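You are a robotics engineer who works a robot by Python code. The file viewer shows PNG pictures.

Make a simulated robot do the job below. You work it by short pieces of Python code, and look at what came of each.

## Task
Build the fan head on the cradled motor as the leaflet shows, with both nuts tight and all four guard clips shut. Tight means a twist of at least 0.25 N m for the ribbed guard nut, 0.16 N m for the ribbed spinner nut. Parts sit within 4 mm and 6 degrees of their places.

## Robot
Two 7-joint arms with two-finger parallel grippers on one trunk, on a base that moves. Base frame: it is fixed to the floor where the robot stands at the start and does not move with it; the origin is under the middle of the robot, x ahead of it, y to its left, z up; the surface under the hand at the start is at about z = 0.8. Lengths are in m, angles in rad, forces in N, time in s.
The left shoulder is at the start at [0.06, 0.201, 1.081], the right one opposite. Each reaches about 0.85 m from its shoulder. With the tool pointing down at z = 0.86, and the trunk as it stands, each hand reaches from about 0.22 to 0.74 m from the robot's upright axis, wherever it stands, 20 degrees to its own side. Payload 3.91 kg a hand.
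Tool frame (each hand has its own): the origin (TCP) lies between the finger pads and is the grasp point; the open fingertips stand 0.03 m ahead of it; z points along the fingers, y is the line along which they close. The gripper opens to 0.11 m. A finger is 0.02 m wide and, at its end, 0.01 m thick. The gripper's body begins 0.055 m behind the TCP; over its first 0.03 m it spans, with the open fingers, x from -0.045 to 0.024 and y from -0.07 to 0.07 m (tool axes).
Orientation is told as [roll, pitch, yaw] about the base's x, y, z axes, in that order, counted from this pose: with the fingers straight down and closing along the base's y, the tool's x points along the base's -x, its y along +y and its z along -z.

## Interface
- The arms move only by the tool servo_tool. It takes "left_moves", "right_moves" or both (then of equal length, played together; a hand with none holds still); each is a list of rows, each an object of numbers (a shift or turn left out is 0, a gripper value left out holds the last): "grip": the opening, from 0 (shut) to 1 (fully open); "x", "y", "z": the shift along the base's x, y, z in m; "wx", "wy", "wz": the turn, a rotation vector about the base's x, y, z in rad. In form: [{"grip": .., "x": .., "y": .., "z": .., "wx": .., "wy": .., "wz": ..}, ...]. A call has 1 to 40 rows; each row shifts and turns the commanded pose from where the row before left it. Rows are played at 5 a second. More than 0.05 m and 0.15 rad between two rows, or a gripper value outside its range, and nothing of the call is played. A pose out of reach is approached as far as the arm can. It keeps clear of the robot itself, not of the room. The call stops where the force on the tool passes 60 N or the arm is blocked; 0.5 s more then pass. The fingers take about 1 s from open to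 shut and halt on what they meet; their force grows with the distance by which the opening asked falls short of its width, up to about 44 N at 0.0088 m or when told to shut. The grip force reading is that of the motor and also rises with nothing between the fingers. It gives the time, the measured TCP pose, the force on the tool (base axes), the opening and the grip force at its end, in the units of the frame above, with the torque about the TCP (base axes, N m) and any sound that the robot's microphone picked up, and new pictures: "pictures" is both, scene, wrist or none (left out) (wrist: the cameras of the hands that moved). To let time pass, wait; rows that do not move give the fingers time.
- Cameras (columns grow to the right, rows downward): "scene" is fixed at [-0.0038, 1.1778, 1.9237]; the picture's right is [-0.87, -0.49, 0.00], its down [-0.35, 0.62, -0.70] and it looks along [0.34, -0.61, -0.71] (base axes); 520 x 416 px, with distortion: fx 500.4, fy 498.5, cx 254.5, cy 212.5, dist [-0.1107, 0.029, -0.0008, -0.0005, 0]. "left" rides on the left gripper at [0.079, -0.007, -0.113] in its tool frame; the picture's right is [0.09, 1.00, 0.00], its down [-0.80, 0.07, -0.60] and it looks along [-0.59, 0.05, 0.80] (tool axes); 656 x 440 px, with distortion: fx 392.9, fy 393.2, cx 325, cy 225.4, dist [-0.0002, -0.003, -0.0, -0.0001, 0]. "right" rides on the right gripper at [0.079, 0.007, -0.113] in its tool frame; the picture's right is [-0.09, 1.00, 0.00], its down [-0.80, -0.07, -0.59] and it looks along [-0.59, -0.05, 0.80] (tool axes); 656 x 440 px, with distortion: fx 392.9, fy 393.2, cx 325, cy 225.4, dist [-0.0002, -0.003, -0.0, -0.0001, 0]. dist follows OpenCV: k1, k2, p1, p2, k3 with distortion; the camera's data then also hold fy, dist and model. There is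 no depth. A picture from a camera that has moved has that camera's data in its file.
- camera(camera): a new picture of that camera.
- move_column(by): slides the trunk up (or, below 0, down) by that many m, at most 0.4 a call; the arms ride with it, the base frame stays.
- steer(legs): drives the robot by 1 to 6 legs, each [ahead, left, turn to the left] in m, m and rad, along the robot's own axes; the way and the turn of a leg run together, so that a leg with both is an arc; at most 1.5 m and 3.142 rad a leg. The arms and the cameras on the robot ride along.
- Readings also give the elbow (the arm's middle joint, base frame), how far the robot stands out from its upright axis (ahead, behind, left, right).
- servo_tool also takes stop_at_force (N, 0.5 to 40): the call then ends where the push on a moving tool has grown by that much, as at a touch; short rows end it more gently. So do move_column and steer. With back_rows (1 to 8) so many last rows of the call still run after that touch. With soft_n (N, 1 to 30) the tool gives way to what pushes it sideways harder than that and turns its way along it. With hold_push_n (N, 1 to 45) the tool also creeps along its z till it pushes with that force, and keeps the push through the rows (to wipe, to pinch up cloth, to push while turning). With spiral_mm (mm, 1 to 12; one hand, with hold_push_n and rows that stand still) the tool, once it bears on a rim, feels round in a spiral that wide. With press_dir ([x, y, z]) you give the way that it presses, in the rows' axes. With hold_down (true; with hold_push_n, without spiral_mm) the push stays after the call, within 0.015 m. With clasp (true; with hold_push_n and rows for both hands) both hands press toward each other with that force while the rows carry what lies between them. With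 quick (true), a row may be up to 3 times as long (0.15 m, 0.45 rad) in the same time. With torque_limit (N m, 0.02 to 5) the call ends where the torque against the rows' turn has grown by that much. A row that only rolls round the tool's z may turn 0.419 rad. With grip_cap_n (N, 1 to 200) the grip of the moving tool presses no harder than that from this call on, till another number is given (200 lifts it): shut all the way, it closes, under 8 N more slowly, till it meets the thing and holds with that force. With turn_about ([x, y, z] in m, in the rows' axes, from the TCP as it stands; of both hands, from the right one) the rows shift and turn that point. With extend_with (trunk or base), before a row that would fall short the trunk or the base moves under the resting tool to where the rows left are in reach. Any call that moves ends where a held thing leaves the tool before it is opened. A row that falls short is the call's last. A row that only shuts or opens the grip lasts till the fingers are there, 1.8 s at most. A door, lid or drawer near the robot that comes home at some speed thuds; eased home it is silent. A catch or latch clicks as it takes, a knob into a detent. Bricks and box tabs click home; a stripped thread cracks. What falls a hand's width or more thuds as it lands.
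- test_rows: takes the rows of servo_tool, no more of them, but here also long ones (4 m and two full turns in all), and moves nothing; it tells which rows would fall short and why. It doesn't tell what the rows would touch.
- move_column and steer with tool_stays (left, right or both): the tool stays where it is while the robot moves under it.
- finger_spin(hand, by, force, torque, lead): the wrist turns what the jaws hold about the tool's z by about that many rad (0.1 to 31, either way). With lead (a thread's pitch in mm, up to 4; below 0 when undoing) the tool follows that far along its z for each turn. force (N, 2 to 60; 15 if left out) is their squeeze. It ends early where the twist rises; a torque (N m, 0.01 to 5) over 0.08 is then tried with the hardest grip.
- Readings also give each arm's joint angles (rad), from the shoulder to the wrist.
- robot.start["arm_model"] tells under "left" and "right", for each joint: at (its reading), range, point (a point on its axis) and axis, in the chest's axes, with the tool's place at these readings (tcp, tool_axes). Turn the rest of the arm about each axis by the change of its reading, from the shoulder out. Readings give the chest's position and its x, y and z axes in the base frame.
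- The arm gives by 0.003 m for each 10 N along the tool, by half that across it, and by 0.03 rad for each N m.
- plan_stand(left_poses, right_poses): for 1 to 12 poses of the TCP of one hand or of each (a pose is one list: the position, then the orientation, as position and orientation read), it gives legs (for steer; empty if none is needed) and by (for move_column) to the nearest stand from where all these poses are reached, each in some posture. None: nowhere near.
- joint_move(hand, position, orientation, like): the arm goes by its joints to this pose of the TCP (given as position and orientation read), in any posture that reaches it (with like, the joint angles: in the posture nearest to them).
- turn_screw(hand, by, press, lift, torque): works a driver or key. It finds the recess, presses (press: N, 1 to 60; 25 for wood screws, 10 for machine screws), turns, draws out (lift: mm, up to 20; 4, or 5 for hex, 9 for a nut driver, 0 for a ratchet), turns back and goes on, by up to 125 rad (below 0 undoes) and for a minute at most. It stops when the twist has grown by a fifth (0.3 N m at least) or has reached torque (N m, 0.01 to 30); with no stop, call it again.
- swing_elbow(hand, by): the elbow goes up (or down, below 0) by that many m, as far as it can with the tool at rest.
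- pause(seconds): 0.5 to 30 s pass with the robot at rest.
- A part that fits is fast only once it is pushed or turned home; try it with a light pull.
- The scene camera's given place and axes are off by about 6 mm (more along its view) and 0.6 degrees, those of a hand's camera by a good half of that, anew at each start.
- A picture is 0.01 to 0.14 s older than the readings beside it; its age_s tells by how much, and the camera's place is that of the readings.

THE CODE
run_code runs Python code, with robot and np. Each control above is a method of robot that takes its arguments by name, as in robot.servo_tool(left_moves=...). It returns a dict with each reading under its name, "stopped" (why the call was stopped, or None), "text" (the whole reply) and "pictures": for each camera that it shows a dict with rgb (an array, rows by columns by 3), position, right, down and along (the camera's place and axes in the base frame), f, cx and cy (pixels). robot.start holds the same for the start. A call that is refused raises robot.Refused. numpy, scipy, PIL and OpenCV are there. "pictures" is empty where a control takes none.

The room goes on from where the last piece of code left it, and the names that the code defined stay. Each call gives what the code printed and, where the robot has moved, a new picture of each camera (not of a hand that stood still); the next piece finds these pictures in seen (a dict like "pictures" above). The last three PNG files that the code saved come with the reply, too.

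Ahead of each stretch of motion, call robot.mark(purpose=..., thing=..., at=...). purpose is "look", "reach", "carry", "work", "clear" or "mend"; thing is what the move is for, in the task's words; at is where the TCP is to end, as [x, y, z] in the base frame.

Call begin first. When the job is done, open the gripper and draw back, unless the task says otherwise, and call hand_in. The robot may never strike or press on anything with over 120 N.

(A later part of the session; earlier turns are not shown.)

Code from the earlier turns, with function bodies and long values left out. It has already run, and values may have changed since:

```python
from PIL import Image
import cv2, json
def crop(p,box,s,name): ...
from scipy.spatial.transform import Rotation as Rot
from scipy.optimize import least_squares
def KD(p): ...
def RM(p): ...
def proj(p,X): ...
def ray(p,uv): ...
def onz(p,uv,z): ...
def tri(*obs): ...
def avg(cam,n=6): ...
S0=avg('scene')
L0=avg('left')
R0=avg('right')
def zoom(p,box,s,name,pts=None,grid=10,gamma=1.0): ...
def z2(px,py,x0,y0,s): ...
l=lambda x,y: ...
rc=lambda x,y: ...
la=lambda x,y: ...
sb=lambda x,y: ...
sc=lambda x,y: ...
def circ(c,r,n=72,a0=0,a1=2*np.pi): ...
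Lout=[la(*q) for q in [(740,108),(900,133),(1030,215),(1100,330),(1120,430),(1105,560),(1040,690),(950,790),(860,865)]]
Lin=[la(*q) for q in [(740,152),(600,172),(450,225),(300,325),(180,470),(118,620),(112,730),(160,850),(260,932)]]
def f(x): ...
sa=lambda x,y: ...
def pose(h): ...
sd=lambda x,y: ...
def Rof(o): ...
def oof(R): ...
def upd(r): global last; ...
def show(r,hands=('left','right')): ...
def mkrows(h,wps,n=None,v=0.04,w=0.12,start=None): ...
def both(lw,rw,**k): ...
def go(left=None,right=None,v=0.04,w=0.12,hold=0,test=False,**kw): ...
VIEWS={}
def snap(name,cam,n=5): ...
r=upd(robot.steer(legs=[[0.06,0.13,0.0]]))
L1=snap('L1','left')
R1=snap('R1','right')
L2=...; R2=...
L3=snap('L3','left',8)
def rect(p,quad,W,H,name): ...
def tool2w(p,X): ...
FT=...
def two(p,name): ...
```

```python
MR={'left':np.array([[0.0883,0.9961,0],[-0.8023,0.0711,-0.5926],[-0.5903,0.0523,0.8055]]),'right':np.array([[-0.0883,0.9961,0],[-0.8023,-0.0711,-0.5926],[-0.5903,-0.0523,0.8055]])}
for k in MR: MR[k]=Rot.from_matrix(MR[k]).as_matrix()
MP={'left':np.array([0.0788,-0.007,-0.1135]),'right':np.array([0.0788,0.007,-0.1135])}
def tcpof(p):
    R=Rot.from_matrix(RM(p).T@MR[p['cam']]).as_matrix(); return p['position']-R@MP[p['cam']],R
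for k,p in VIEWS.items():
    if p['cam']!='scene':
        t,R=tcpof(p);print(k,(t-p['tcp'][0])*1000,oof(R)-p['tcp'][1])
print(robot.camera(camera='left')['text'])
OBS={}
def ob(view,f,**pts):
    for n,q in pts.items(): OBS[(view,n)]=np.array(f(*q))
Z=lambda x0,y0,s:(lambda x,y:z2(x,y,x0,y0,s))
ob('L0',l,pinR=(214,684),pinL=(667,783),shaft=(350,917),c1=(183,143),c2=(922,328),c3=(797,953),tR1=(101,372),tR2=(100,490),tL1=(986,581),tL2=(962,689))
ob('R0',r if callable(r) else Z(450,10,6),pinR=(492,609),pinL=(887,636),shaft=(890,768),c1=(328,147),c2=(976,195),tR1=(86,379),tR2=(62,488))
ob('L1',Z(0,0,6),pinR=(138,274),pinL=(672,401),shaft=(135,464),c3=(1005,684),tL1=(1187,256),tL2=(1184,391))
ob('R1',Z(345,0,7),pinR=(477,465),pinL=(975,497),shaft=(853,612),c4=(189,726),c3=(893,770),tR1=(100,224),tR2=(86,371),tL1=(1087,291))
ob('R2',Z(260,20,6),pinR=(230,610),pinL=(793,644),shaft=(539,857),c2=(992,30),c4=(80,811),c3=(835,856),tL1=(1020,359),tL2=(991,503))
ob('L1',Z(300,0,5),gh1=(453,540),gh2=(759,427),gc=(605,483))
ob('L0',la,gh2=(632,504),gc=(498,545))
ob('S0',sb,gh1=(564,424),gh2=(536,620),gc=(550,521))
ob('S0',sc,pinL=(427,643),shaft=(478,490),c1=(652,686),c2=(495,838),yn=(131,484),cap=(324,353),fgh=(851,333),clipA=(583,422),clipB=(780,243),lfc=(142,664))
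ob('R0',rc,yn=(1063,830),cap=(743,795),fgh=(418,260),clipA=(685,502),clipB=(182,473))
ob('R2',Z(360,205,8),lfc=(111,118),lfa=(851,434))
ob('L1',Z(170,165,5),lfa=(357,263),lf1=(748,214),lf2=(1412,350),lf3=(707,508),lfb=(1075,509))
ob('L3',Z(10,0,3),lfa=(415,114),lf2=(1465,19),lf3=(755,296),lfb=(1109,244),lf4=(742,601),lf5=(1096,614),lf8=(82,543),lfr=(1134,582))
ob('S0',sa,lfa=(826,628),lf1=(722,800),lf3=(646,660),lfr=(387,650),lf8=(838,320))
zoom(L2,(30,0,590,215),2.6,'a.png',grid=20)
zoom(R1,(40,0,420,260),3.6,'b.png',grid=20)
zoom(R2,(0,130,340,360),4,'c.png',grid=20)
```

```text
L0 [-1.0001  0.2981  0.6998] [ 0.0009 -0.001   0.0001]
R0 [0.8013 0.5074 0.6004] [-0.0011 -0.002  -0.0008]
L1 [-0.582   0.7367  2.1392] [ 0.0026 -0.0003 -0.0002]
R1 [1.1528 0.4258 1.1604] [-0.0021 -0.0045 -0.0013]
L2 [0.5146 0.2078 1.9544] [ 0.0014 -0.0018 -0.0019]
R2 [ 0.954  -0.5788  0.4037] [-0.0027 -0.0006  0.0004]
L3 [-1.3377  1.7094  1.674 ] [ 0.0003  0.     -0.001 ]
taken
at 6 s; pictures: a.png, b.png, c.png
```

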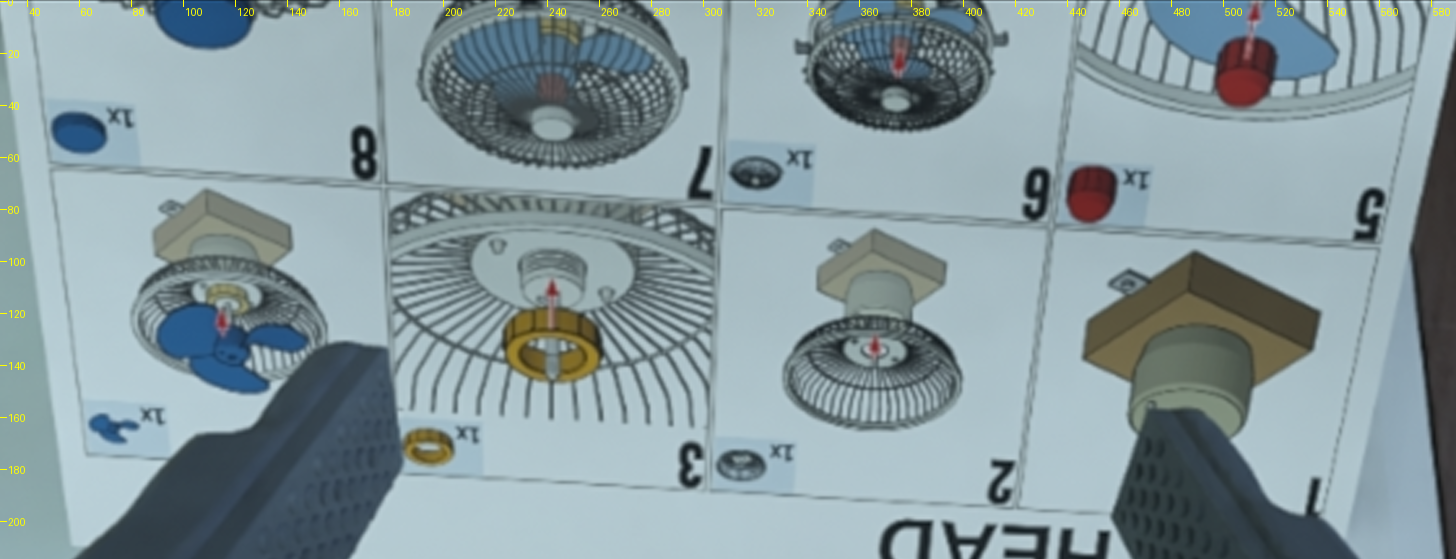

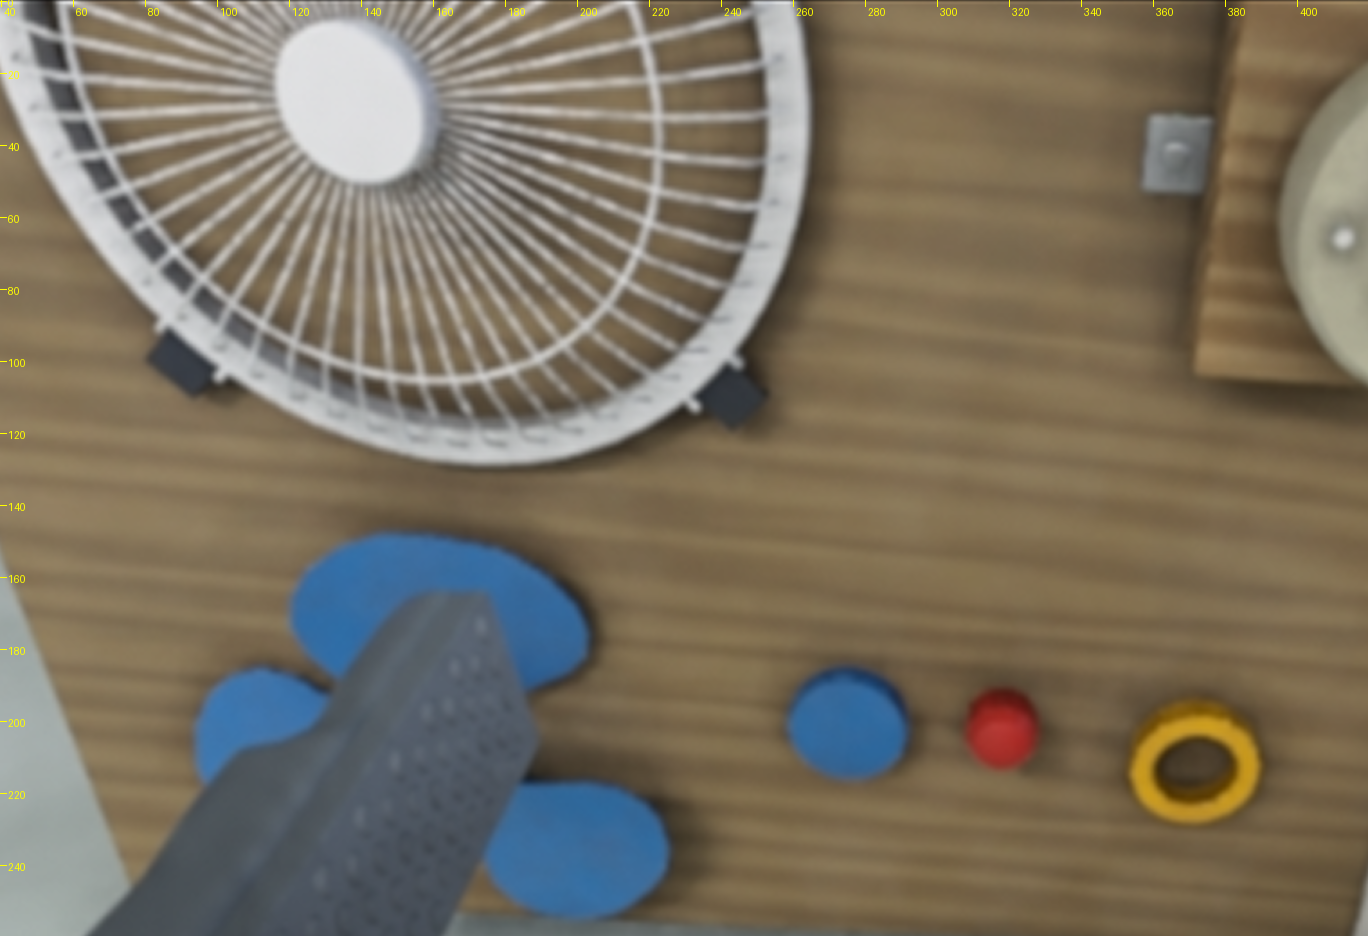

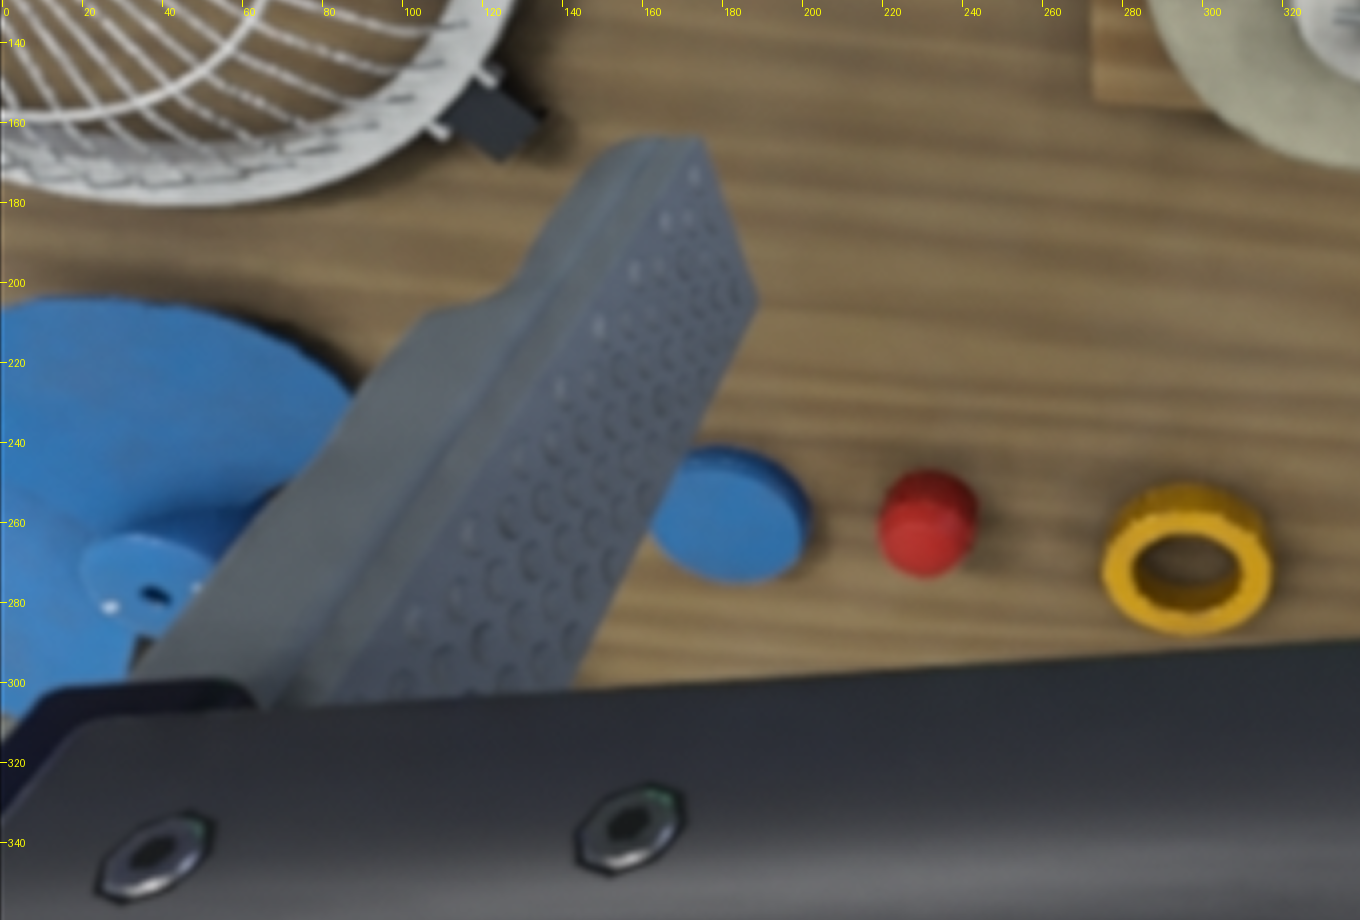

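```python
ob('L2',Z(30,0,2.6),lf4=(718,205),lf5=(1051,226),lf8=(79,132),lfr=(1092,194))
ob('R1',Z(40,0,3.6),fgh=(351,102),yn=(1195,770),cap=(847,728),clipA=(730,396),clipB=(183,362))
ob('R2',Z(0,130,4),yn=(1187,572),clipA=(490,120),bh=(155,595),bd1=(110,607))
ob('R0',rc,bh=(361,843),bd1=(326,851))
fa=Z(110,115,7);fb=lambda x,y:z2(x-700,y,445,115,7)
FING={'left':[fa(483,133),fa(527,440),fb(887,294),fb(786,586)],'right':[fa(459,345),fa(561,634),fb(871,176),fb(829,484)]}
def darkc(p,u,v,r=5):
    g=p['rgb'].astype(float).mean(2)
    for it in range(5):
        yy,xx=np.mgrid[int(v)-9:int(v)+10,int(u)-9:int(u)+10];m=(xx-u)**2+(yy-v)**2<r*r
        val=g[yy,xx];w=np.clip(np.percentile(val[m],75)-val,0,None)*m
        u,v=(w*xx).sum()/w.sum(),(w*yy).sum()/w.sum()
    return u,v
SCR={'left':[darkc(L0,*q,7) for q in [(55,294),(185,301),(486,320),(602,326)]],'right':[darkc(R0,*q,7) for q in [(38,343),(157,336),(463,318),(595,310)]]}
print(SCR)
CAL={'left':np.zeros(6),'right':np.zeros(6),'scene':np.zeros(6)}
def fix(p,cal=None,ex=None):
    c=(cal or CAL)[p['cam']]
    if ex is not None:c=c+ex
    q=dict(p);R=RM(p);q['position']=p['position']+c[:3]@R
    R2=Rot.from_rotvec(c[3:]).as_matrix()@R;q['right'],q['down'],q['along']=R2;return q
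def toolcam(h,cal=None):
    p=dict(VIEWS['L0' if h=='left' else 'R0']);p['position']=MP[h];p['right'],p['down'],p['along']=MR[h];return fix(p,cal)
PTS={}
def BA(verbose=True):
    global CAL,PTS,GEO
    names=sorted({n for v,n in OBS if sum(1 for (a,b) in OBS if b==n)>1})
    vs=sorted({v for v,n in OBS if VIEWS[v]['cam']!='scene'})
    X0=[tri(*[(fix(VIEWS[v]),uv) for (v,m),uv in OBS.items() if m==n])[0] for n in names]
    g0=np.array([0.058,0.03,0.01,0.0,0.024,-0.065,0.015,0.045])
    x0=np.r_[CAL['left'],CAL['right'],CAL['scene'],g0,np.zeros(6*len(vs)),np.ravel(X0)]
    def res(x,det=False):
        cal={'left':x[:6],'right':x[6:12],'scene':x[12:18]};g=x[18:26];ex=x[26:26+6*len(vs)].reshape(-1,6);X=x[26+6*len(vs):].reshape(-1,3)
        out=[];lab=[]
        for v in VIEWS:
            ns=[n for n in names if (v,n) in OBS]
            if not ns: continue
            p=fix(VIEWS[v],cal,ex[vs.index(v)] if v in vs else None)
            e=proj(p,X[[names.index(n) for n in ns]])-np.array([OBS[(v,n)] for n in ns]);out+=list(e.ravel()/0.35);lab+=[(v,n,q) for n,q in zip(ns,e)]
        for h in('left','right'):
            p=toolcam(h,cal)
            e=proj(p,[[g[3]+sx*g[2],sy*g[0],g[1]] for sy in(-1,1) for sx in(1,-1)])-np.array(FING[h]);out+=list(e.ravel()/0.4);lab+=[(h,'f',q) for q in e]
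            e=proj(p,[[g[4],y,g[5]] for y in(-g[7],-g[6],g[6],g[7])])-np.array(SCR[h]);out+=list(e.ravel()/0.7);lab+=[(h,'s',q) for q in e]
            out+=list(cal[h][:3]/0.003)+list(cal[h][3:]/0.005)
        out+=list(cal['scene'][:3]/0.008)+list(cal['scene'][3:]/0.01)
        out+=list((g-g0)/np.array([0.003,0.0007,0.0005,0.0002,0.01,0.02,0.02,0.02]))
        out+=list((ex/np.array([2e-4]*3+[4e-4]*3)).ravel())
        return lab if det else np.array(out)
    s=least_squares(res,x0,loss='soft_l1',f_scale=1.5,x_scale=0.001)
    x=s.x;CAL={'left':x[:6],'right':x[6:12],'scene':x[12:18]};GEO=x[18:26]
    PTS=dict(zip(names,x[26+6*len(vs):].reshape(-1,3)))
    sd=np.sqrt(np.diag(np.linalg.inv(s.jac.T@s.jac)))
    if verbose:
        print('cost',s.cost,len(s.fun)-len(x));print({k:v*1000 for k,v in CAL.items()});print('sd',sd[:18]*1000);print('geo',GEO)
        print([(v,n,np.round(q,1).tolist()) for v,n,q in res(x,True) if np.abs(q).max()>0.7])
        for i,n in enumerate(names):print(n,PTS[n],sd[26+6*len(vs)+3*i:][:3]*1000)
BA()
```

```text
{'left': [(np.float64(54.04540986829173), np.float64(292.248083349715)), (np.float64(184.56131774707754), np.float64(300.13517534537726)), (np.float64(485.8601731601731), np.float64(317.9155844155844)), (np.float64(602.771552503163), np.float64(324.4379179468643))], 'right': [(np.float64(37.587928121640296), np.float64(342.40623560129006)), (np.float64(156.58230874316942), np.float64(335.5597677595628)), (np.float64(462.4359137055837), np.float64(316.8811336717428)), (np.float64(595.0376047414674), np.float64(308.68342530145105))]}
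cost 46.235514544092126 133
{'left': array([-0.0525,  1.8938,  5.2739, -1.2604,  0.8944, -0.9985]), 'right': array([ 0.787 , -0.4859,  6.2427, -4.5821, -2.8733, -2.0901]), 'scene': array([ -2.8429,  -0.3596,  -7.8729,   5.2233, -10.8517,   4.6235])}
sd [0.1802 0.556  0.8122 2.1341 1.0503 0.8339 0.1933 0.5575 0.8176 2.1688 1.1127 0.8339 4.3407 4.7208 3.592  3.0566 2.9597 2.2253]
geo [ 0.0567  0.0304  0.0096  0.      0.0239 -0.0653  0.0256  0.0466]
[('S0', 'lf3', [-0.2, -0.8])]
bd1 [ 0.6709 -0.2305  0.838 ] [1.4842 1.033  1.3955]
bh [ 0.6676 -0.2139  0.8377] [1.4672 0.9972 1.3875]
c1 [0.4001 0.1294 0.835 ] [0.9931 0.3956 1.2386]
c2 [0.4193 0.2558 0.8346] [0.9683 0.379  1.2879]
c3 [0.546  0.2367 0.8345] [1.0619 0.3615 1.2581]
c4 [0.5258 0.1092 0.8359] [1.3277 0.4782 2.2156]
cap [ 0.6749 -0.0402  0.8129] [1.624  0.6834 1.9202]
clipA [ 0.5273 -0.0588  0.8134] [1.1792 0.6827 1.3793]
clipB [ 0.497  -0.2546  0.8141] [1.4561 1.2975 2.399 ]
fgh [ 0.4133 -0.1412  0.8611] [1.1117 0.715  1.8194]
gc [0.5114 0.53   0.8019] [1.1602 0.762  1.6649]
gh1 [0.5278 0.4964 0.8034] [1.2438 0.6409 2.0188]
gh2 [0.4952 0.5631 0.8024] [1.1379 0.7999 1.5781]
lf1 [0.6726 0.4213 0.815 ] [1.7114 0.642  2.247 ]
lf2 [0.6984 0.6169 0.8212] [3.3121 1.8497 5.138 ]
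lf3 [0.7132 0.4148 0.8922] [1.4408 0.5532 1.6043]
lf4 [0.7657 0.4042 0.9607] [3.3482 1.0383 2.3427]
lf5 [0.7836 0.5071 0.9594] [3.4213 0.4595 2.2866]
lf8 [0.7292 0.2129 0.9534] [3.0902 3.5019 2.5825]
lfa [0.6762 0.3177 0.8457] [0.9982 0.4302 1.0308]
lfb [0.7207 0.5152 0.8747] [2.2899 0.5    2.731 ]
lfc [0.6369 0.2123 0.8052] [1.6779 0.5839 2.0917]
lfr [0.7745 0.5182 0.9549] [1.8892 0.4523 1.3481]
pinL [0.4784 0.2194 0.9033] [0.8693 0.2947 0.9726]
pinR [0.4671 0.1458 0.9036] [0.8687 0.3096 0.972 ]
shaft [0.4728 0.1825 0.9685] [0.77   0.2673 0.8591]
tL1 [0.4742 0.2703 0.8034] [1.052  0.3645 1.3635]
tL2 [0.4982 0.267  0.8023] [1.0897 0.3787 1.4897]
tR1 [0.4485 0.0986 0.8039] [1.072  0.4066 1.3946]
tR2 [0.4712 0.0954 0.8051] [1.0947 0.429  1.4356]
yn [0.7073 0.1082 0.8156] [1.4206 0.5768 1.4684]
at 6 s; pictures: none, as the robot has not moved
```

```python
from scipy.ndimage import map_coordinates,gaussian_filter
def edges(p,c,rad,angs,pol,rng=3,chan=None,axis=None):
    """find edge near projected circle; pol=+1: brighter inside the circle"""
    g=p['rgb'].astype(float); g=g[...,2] if chan is None else g@np.array(chan,float)
    P=lambda rr,a:np.c_[c[0]+rr*np.cos(a),c[1]+rr*np.sin(a),np.full(len(a),c[2])]
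    a=np.radians(np.array(angs,float));uv=proj(p,P(rad,a));t=proj(p,P(rad,a+0.01))-uv;t/=np.linalg.norm(t,axis=1)[:,None]
    n=np.c_[t[:,1],-t[:,0]];n*=np.sign(((proj(p,P(rad*1.01,a))-uv)*n).sum(1))[:,None]
    s=np.arange(-rng,rng+0.01,0.1);out=[]
    for u,nn,tt in zip(uv,n,t):
        if not(4<u[0]<g.shape[1]-5 and 4<u[1]<g.shape[0]-5):continue
        prof=np.mean([map_coordinates(g,((u+k*tt)[None]+s[:,None]*nn).T[::-1],order=3,prefilter=False) for k in(-1,0,1)],0)
        d=-pol*np.gradient(prof);i=d.argmax()
        if 1<i<len(s)-2 and d[i]>0.3: out.append(u+s[i]*nn)
    return np.array(out).reshape(-1,2)
def fitc(sets,x0,fixz=False):
    """sets: (p,uv,k) k index of radius; x=[cx,cy,z,r0,r1..]"""
    def f(x):
        z=x0[2] if fixz else x[2]
        return np.concatenate([np.linalg.norm(onz(p,uv,z)[:,:2]-x[:2],axis=1)-x[3+k] for p,uv,k in sets if len(uv)])*1000
    s=least_squares(f,x0,loss='soft_l1',f_scale=0.3,x_scale=0.001);return s.x,np.std(s.fun),np.median(np.abs(s.fun))
fL0,fL1,fR2,fR1,fS0=[fix(v) for v in(L0,L1,R2,R1,S0)]
zc=Z(300,0,5)
o1=[zc(*q) for q in[(290,20),(130,235),(68,430),(52,580),(85,760),(190,915),(370,1025),(580,1066),(760,1038),(1110,800),(1230,610),(1290,380),(1260,180),(1160,20)]]
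i1=[zc(*q) for q in[(380,20),(205,200),(120,370),(91,560),(1250,380),(1225,520),(1140,710),(1210,170),(1110,25)]]
x,sd,md=fitc([(fL1,o1,0),(fL1,i1,1),(fL0,Lout,0),(fL0,Lin,1)],np.array([.511,.53,.86,.135,.125]));print(x,sd,md)
for it in range(2):
    sets=[(fL1,edges(fL1,x[:3],x[3],range(-130,130,4),1),0),(fL1,edges(fL1,x[:3],x[4],range(-170,-90,3),-1),1),(fL0,edges(fL0,x[:3],x[3],list(range(-60,-30,3))+list(range(30,130,3)),1),0),(fL0,edges(fL0,x[:3],x[4],range(-170,-60,3),-1),1),(fR2,edges(fR2,x[:3],x[3],range(-50,0,3),1),0),(fR2,edges(fR2,x[:3],x[4],range(-130,-70,3),-1),1)]
    x,sd,md=fitc(sets,x);print(x,sd,md,[len(s[1]) for s in sets])
RG=x
pts=np.r_[circ(x[:3],x[3]),circ(x[:3],x[4])]
zoom(fL1,(300,0,570,220),4,'a.png',pts=proj(fL1,pts));zoom(fR2,(556,0,656,240),5,'b.png',pts=proj(fR2,pts));zoom(fS0,(140,225,260,325),9,'c.png',pts=proj(fS0,pts))
```

```text
[0.5113 0.53   0.8554 0.1311 0.1224] 1.2037990012684863 0.7462924848489483
[0.5122 0.5306 0.8549 0.1315 0.1232] 0.5625072627986148 0.23951953707709167 [59, 17, 39, 37, 14, 18]
[0.5122 0.5305 0.855  0.1314 0.1232] 0.564883085272472 0.27025925603427203 [59, 17, 39, 37, 14, 19]
at 6 s; pictures: a.png, b.png, c.png
```

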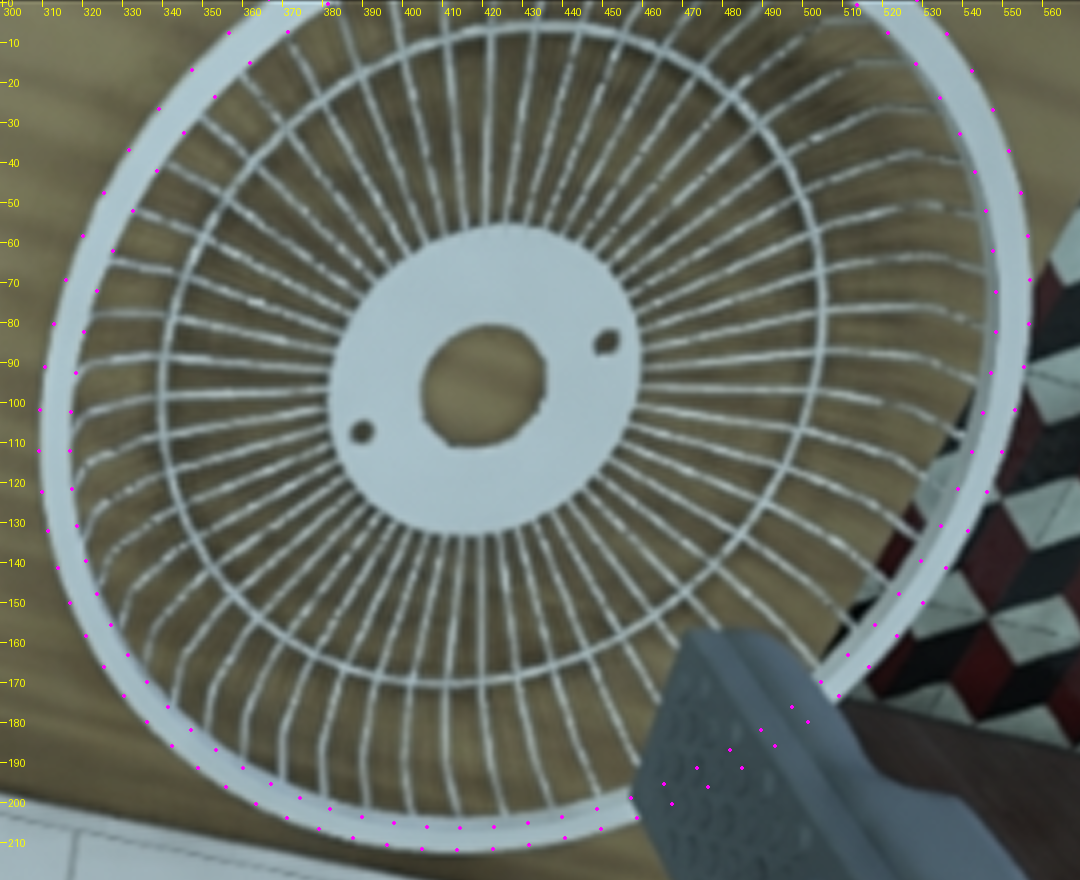

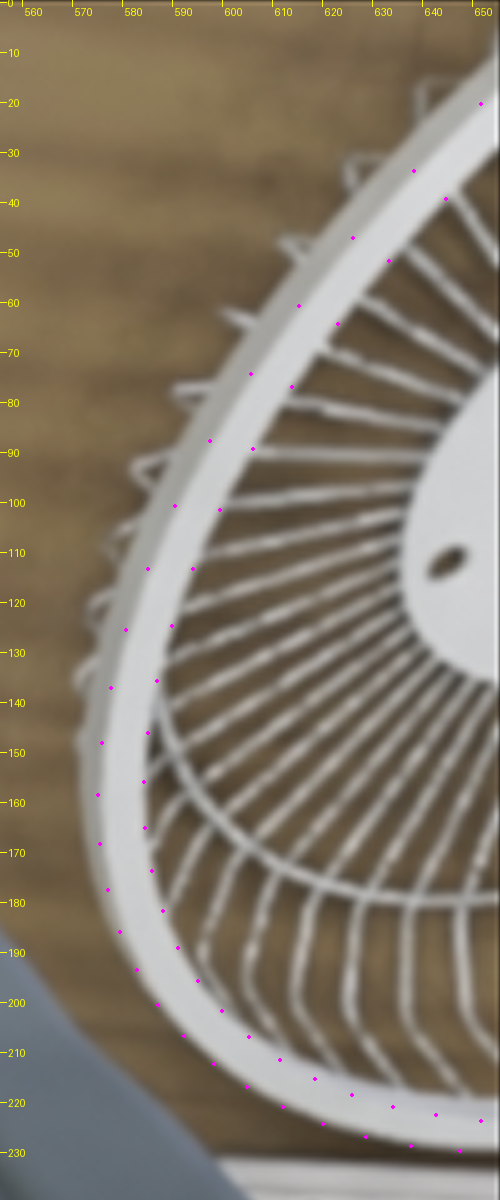

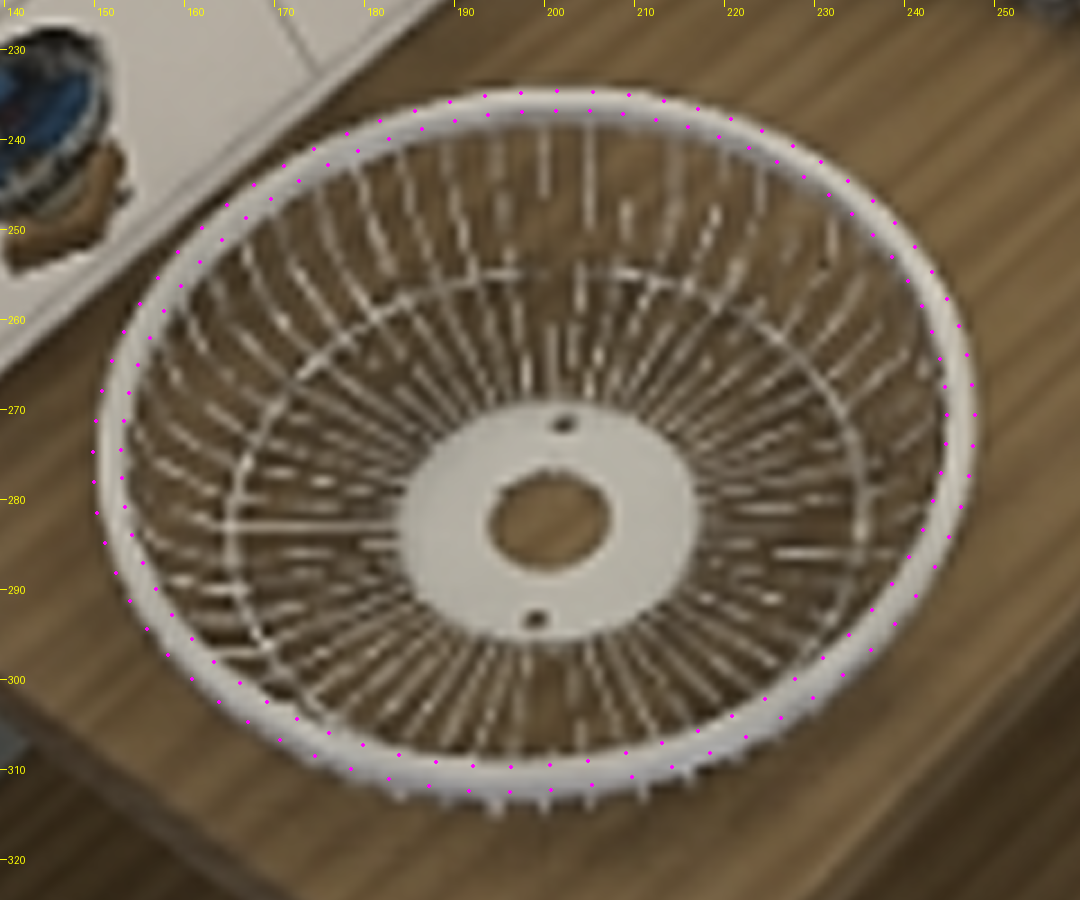

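```python
C=np.array([0.512,0.5303]);RR=0.127
lw=[([0.535,0.62,0.98],[0,-0.1,-0.05],0.032),([C[0],C[1]+RR,0.915],[0,0,0],0.032)]
rw=[([0.485,0.34,1.03],[0,0,0],0.032),([C[0],C[1]-RR,0.915],[0,0,0],0.032)]
t=go(lw,rw,test=True)
t2=go(lw+[([C[0],C[1]+RR,0.874],None,None),([C[0],C[1]+RR-0.02,0.96],None,None),([0.545,0.287,1.06],[0,0,-0.607],None),([0.545,0.287,0.97],None,None)],
      rw+[([C[0],C[1]-RR,0.874],None,None),([C[0],C[1]-RR-0.02,0.96],None,None),([0.400,0.078,1.06],[0,0,-0.607],None),([0.400,0.078,0.97],None,None)],test=True)
if 'short' not in t+t2:
    robot.mark(purpose='reach',thing='rear guard',at=[0.512,0.657,0.874])
    go(lw,rw,v=0.035)
    L4=snap('L4','left');R4=snap('R4','right')
    for p,n in((L4,'a.png'),(R4,'b.png')):
        t,R=tcpof(p);print(t,oof(R))
        zoom(p,(0,0,656,320),2.2,n,pts=proj(fix(p),pts),grid=20)
```

```text
10 every row is in reach
26 every row is in reach
t 8.3 stopped None
left [0.5111, 0.6585, 0.914] [-0.007, 0.0, -0.005] F [0.6, -0.2, -0.5] T [-0.01, 0.0, 0.02] w 0.0318 g 0.0
right [0.5114, 0.4041, 0.9126] [-0.002, -0.005, 0.001] F [-0.4, 0.5, -0.2] T [-0.02, 0.0, -0.04] w 0.0317 g 0.0
left joints allow a turn about the tool's z of: [2.793, -4.189] | right joints allow a turn about the tool's z of: [2.094, -4.189]
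[0.5104 0.6592 0.9151] [-0.006  -0.0017 -0.0069]
[0.5135 0.4047 0.9126] [-0.0001 -0.0085  0.0013]
at 8 s; pictures: scene, right, left, a.png, b.png
```

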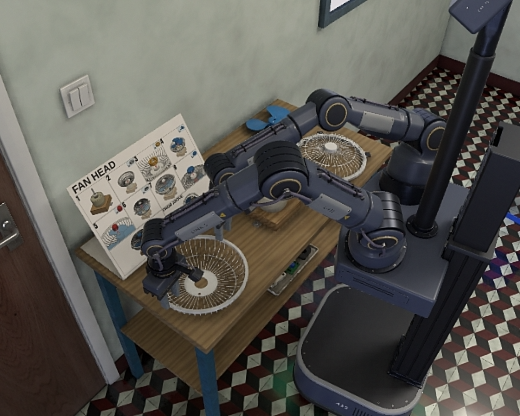

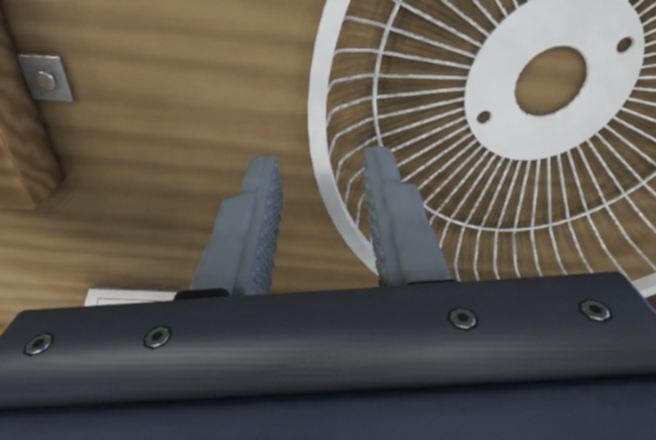

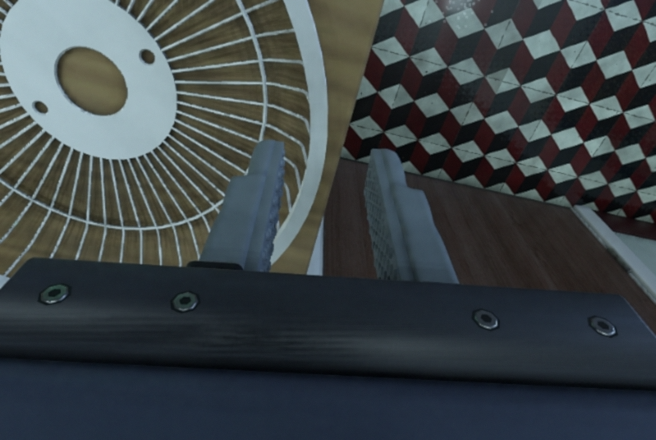

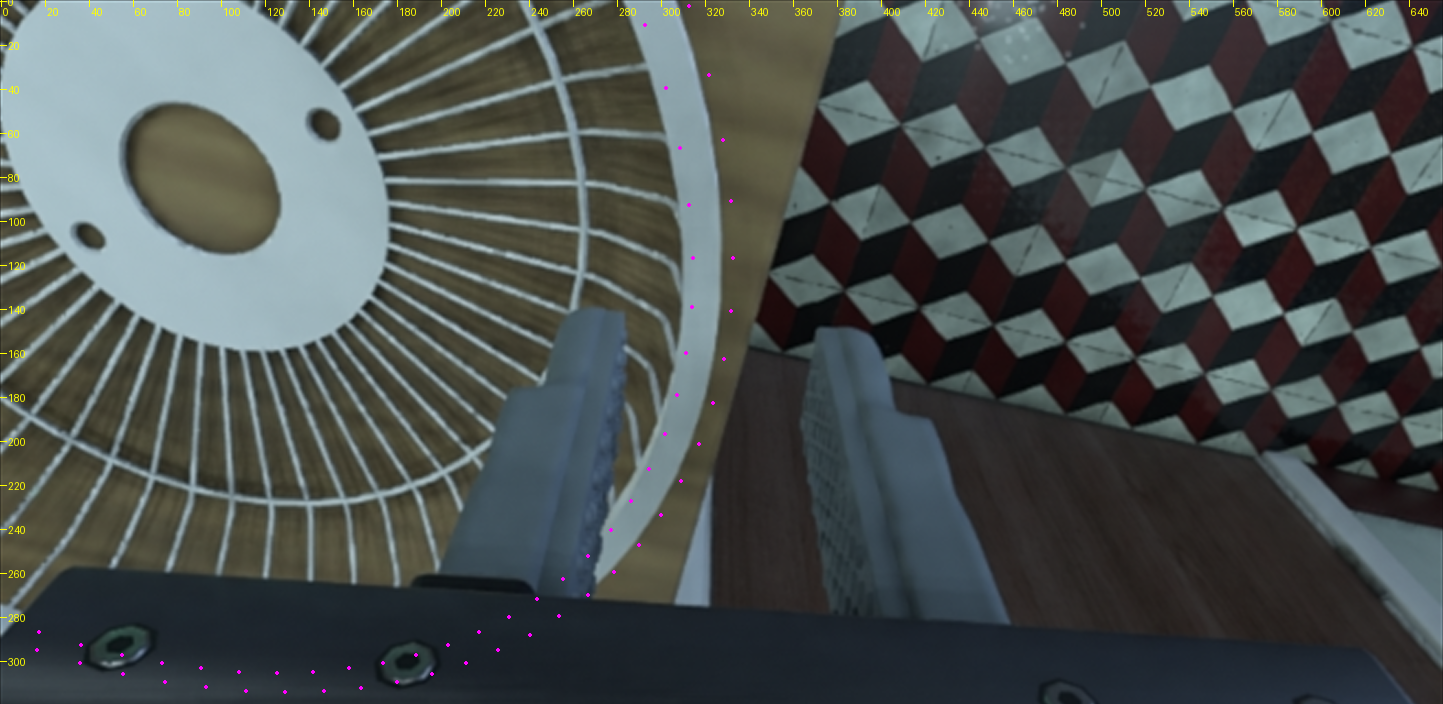

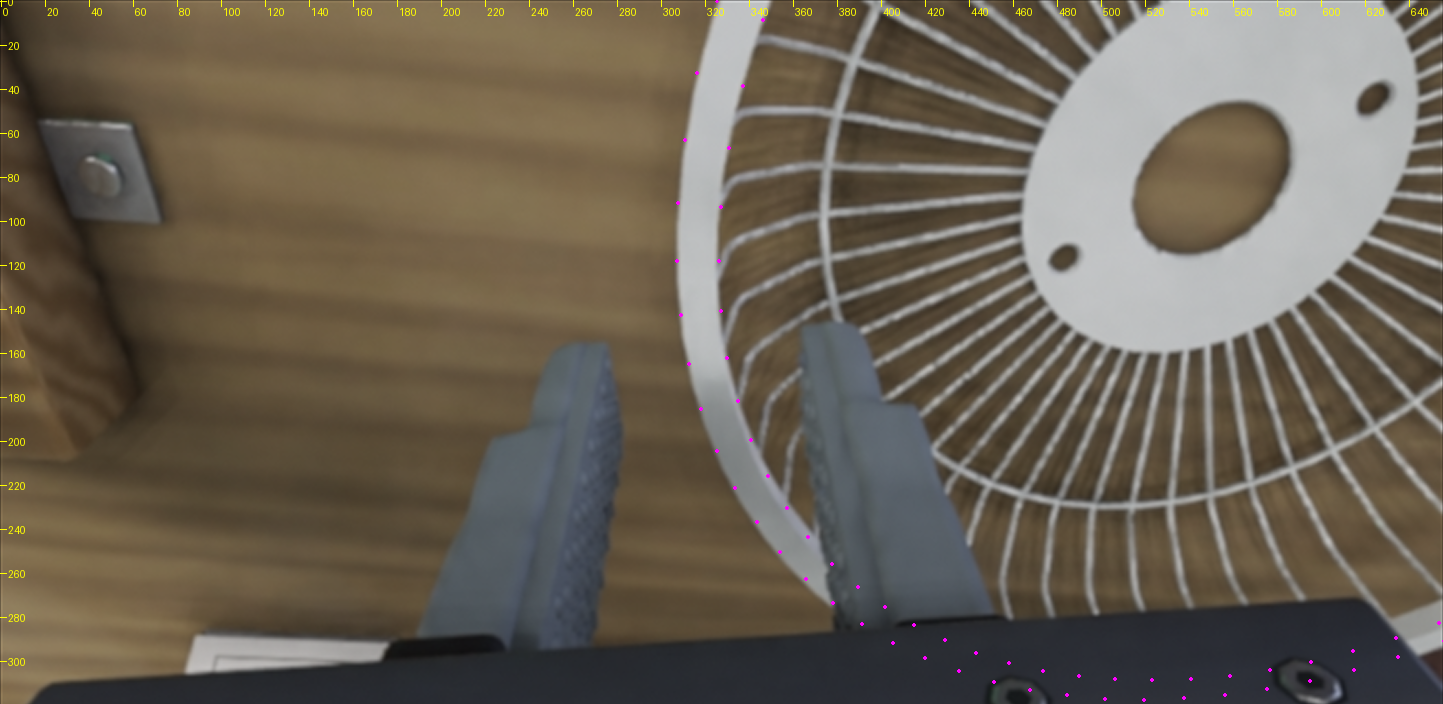

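```python
zoom(L4,(20,30,180,130),8,'a.png');zoom(R4,(465,25,645,135),7.5,'b.png')
a=zoom(L4,(250,125,410,200),6,'c.png');b=zoom(R4,(240,130,400,205),6,'c.png');c=zoom(R4,(0,40,90,220),5,'c.png')
im=Image.new('RGB',(1410,900));im.paste(a,(0,0));im.paste(b,(0,450));im.paste(c,(960,0));im.save('c.png')
```

```text
at 8 s; pictures: a.png, b.png, c.png
```

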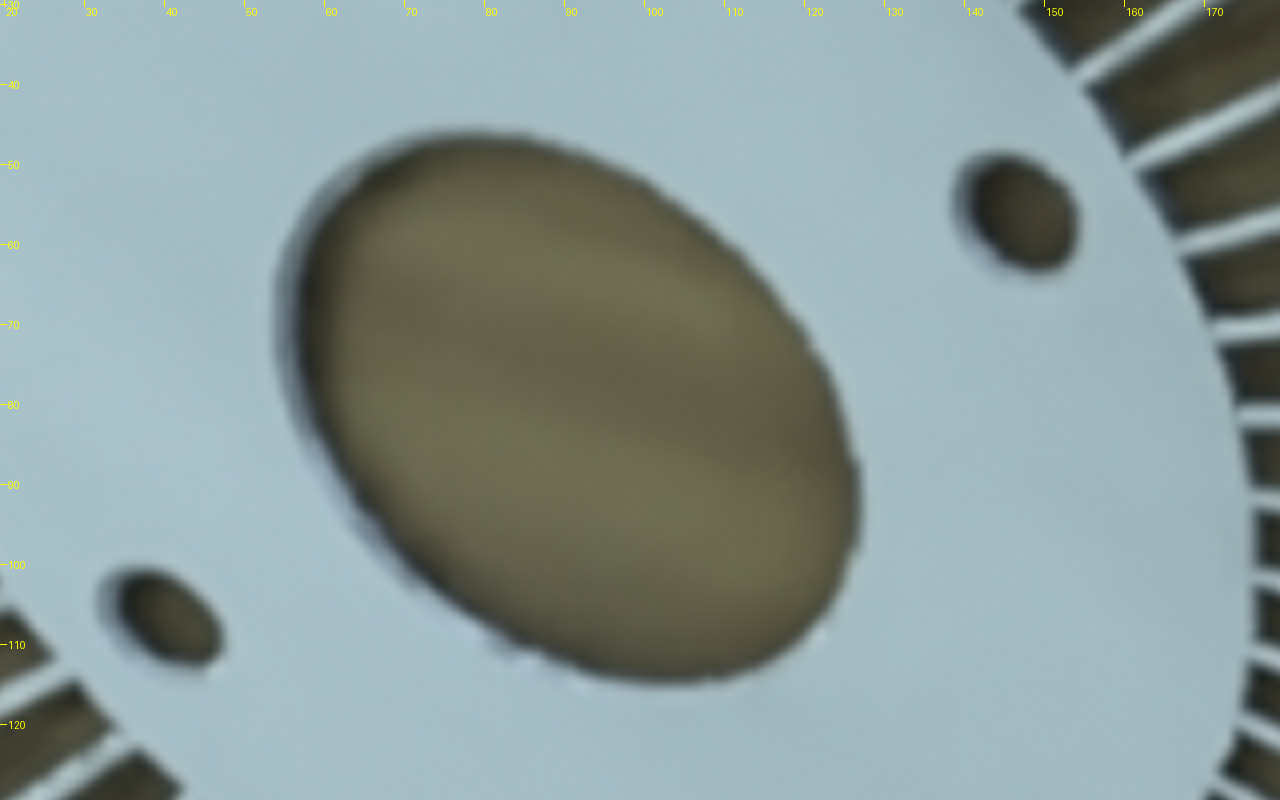

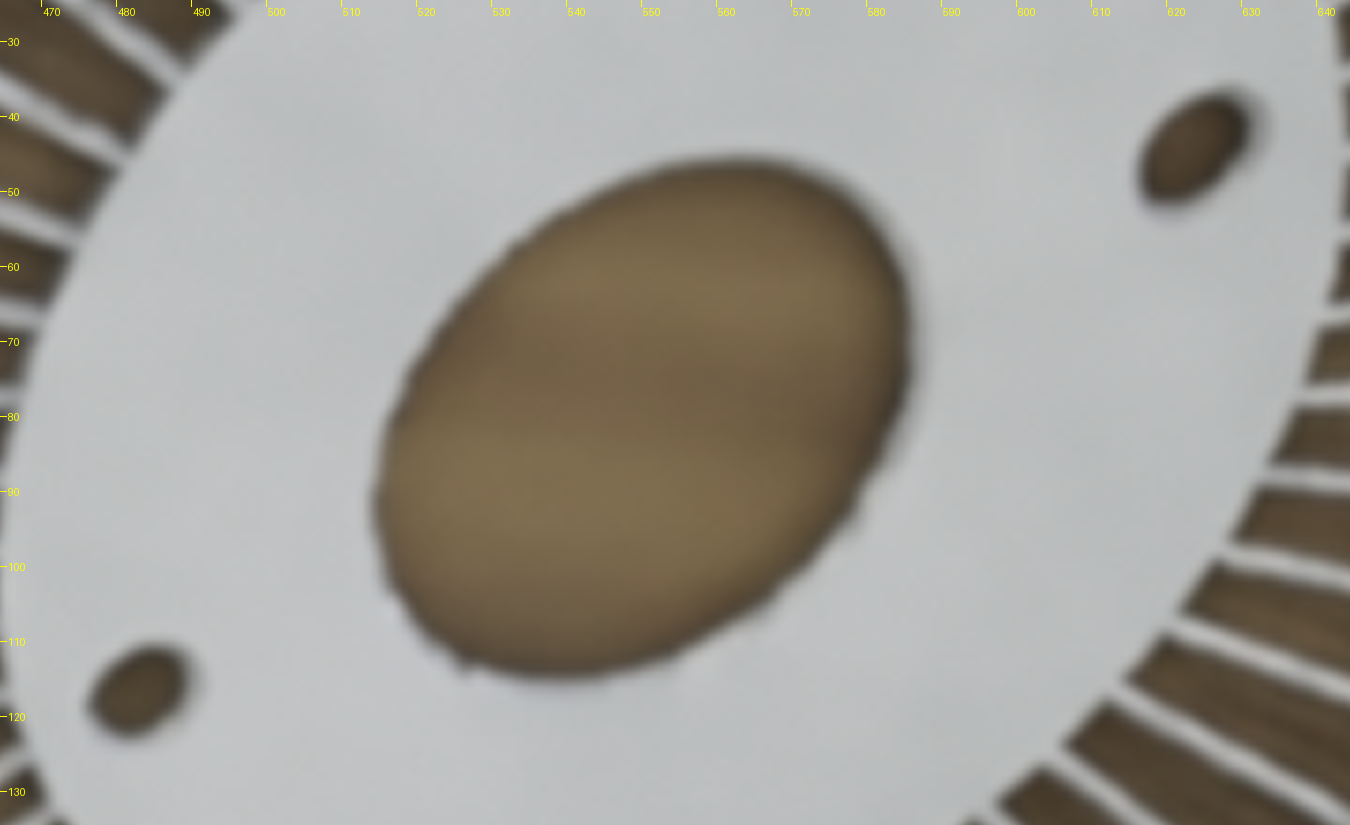

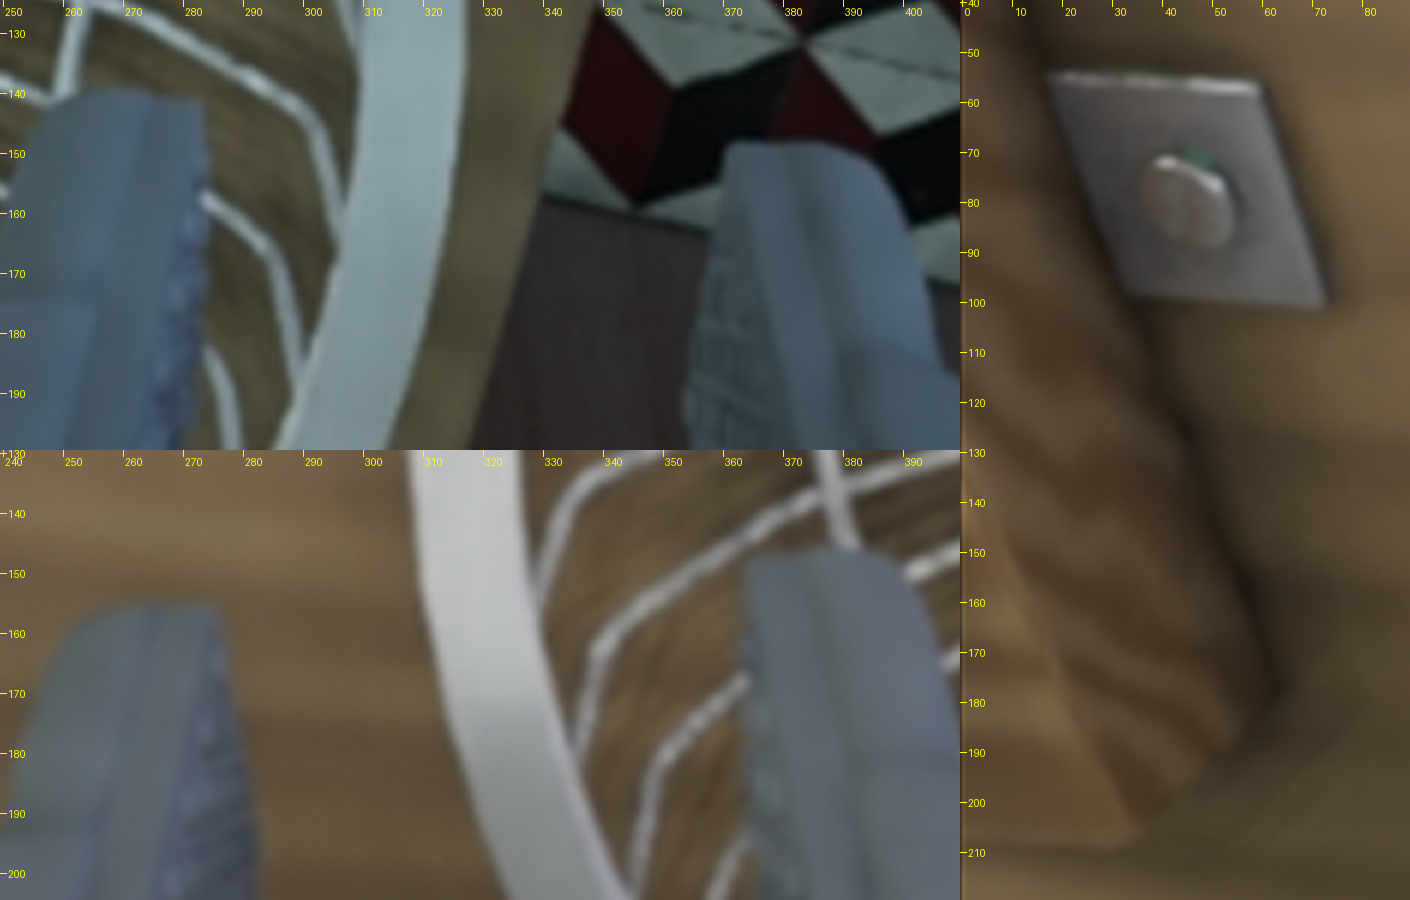

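```python
ob('L4',Z(20,30,8),gh1=(161,619),gh2=(1015,213))
ob('R4',Z(465,25,7.5),gh1=(143,692),gh2=(1203,148))
ob('R4',lambda x,y:z2(x-960,y,0,40,5),tL1=(1260,84),tL2=(1329,307),c3=(1130,848))
BA()
def rimfit():
    fL0,fL1,fR2,fL4,fR4=[fix(v) for v in(L0,L1,R2,L4,R4)];x=RG.copy()
    for it in range(3):
        sets=[(fL1,edges(fL1,x[:3],x[3],range(-130,130,6),1),0),(fL1,edges(fL1,x[:3],x[4],range(-170,-90,5),-1),1),(fL0,edges(fL0,x[:3],x[4],range(-170,-60,5),-1),1),
          (fL4,edges(fL4,x[:3],x[3],range(56,112,2),1,6),0),(fL4,edges(fL4,x[:3],x[4],range(80,112,2),-1,6),1),(fR4,edges(fR4,x[:3],x[3],range(-112,-56,2),1,6),0),(fR4,edges(fR4,x[:3],x[4],range(-112,-80,2),-1,6),1)]
        x,sd,md=fitc(sets,x)
    print(x,sd,md,[(len(uv),round(1000*np.median(np.linalg.norm(onz(p,uv,x[2])[:,:2]-x[:2],axis=1)-x[3+k]),2)) for p,uv,k in sets]);return x
RG2=rimfit()
```

```text
cost 55.691494155716505 147
{'left': array([-0.0493,  1.3366,  5.7316,  2.2348,  0.8734, -0.1824]), 'right': array([ 0.8016, -1.025 ,  6.6568, -1.2983, -2.6774, -2.648 ]), 'scene': array([-1.2579,  0.3423, -4.2827,  4.2451, -9.209 ,  3.5083])}
sd [0.1407 0.4406 0.6973 1.2581 0.7784 0.7384 0.1615 0.4548 0.701  1.4374 0.9175 0.7298 4.2403 4.4952 2.9198 2.9444 2.8225 1.9753]
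geo [ 0.0565  0.0303  0.0096  0.      0.0241 -0.0649  0.0255  0.0465]
[('S0', 'lf3', [-0.2, -0.8]), ('L1', 'tL1', [0.5, 0.7]), ('left', 'f', [0.1, -0.8])]
bd1 [ 0.672  -0.2307  0.8386] [1.2844 0.984  1.3772]
bh [ 0.6688 -0.2141  0.8383] [1.2665 0.9475 1.3699]
c1 [0.4016 0.1293 0.8347] [0.6801 0.3854 1.0491]
c2 [0.4207 0.2557 0.8343] [0.6513 0.3641 1.1048]
c3 [0.5478 0.2367 0.8342] [0.6361 0.3359 0.7872]
c4 [0.5273 0.109  0.8357] [1.13   0.4501 2.199 ]
cap [ 0.6764 -0.0405  0.8132] [1.4027 0.6116 1.8646]
clipA [ 0.5287 -0.059   0.8133] [0.8995 0.6311 1.3414]
clipB [ 0.4985 -0.2549  0.8136] [1.1889 1.2487 2.3375]
fgh [ 0.4146 -0.1413  0.8605] [0.8393 0.6688 1.7194]
gc [0.5123 0.5295 0.8029] [0.817  0.6334 1.5323]
gh1 [0.5285 0.4956 0.8043] [0.6054 0.2604 0.7871]
gh2 [0.4958 0.5619 0.8041] [0.5843 0.2548 0.7828]
lf1 [0.6731 0.4213 0.8166] [1.4771 0.553  2.0982]
lf2 [0.6974 0.6154 0.8247] [3.1423 1.7108 4.7364]
lf3 [0.7134 0.4149 0.8934] [1.3195 0.4902 1.549 ]
lf4 [0.7663 0.4041 0.9612] [3.344  1.0461 2.3307]
lf5 [0.7844 0.507  0.9597] [3.4091 0.4069 2.2881]
lf8 [0.7294 0.2136 0.9546] [3.0234 3.4383 2.4901]
lfa [0.6773 0.3176 0.8463] [0.7539 0.4124 0.9508]
lfb [0.7204 0.5149 0.8765] [2.2098 0.4412 2.6248]
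lfc [0.6382 0.2121 0.806 ] [1.4303 0.5588 1.9241]
lfr [0.7745 0.518  0.9557] [1.6896 0.3946 1.2404]
pinL [0.4796 0.2193 0.903 ] [0.6025 0.2802 0.8127]
pinR [0.4683 0.1457 0.9032] [0.6098 0.2947 0.7997]
shaft [0.4738 0.1825 0.9682] [0.5684 0.2579 0.7331]
tL1 [0.4763 0.2704 0.8019] [0.6237 0.3231 0.8304]
tL2 [0.4996 0.267  0.8024] [0.6349 0.3454 0.8652]
tR1 [0.4501 0.0985 0.8035] [0.7359 0.3879 1.2007]
tR2 [0.4728 0.0953 0.8048] [0.7685 0.4113 1.2556]
yn [0.7087 0.108  0.8162] [1.1778 0.5201 1.378 ]
[0.5122 0.5293 0.8589 0.1302 0.1223] 0.6683250792526357 0.30425643544937375 [(39, np.float64(0.33)), (10, np.float64(-0.29)), (22, np.float64(0.95)), (28, np.float64(-0.24)), (16, np.float64(-0.02)), (28, np.float64(-0.16)), (16, np.float64(-0.14))]
at 8 s; pictures: none, as the robot has not moved
```

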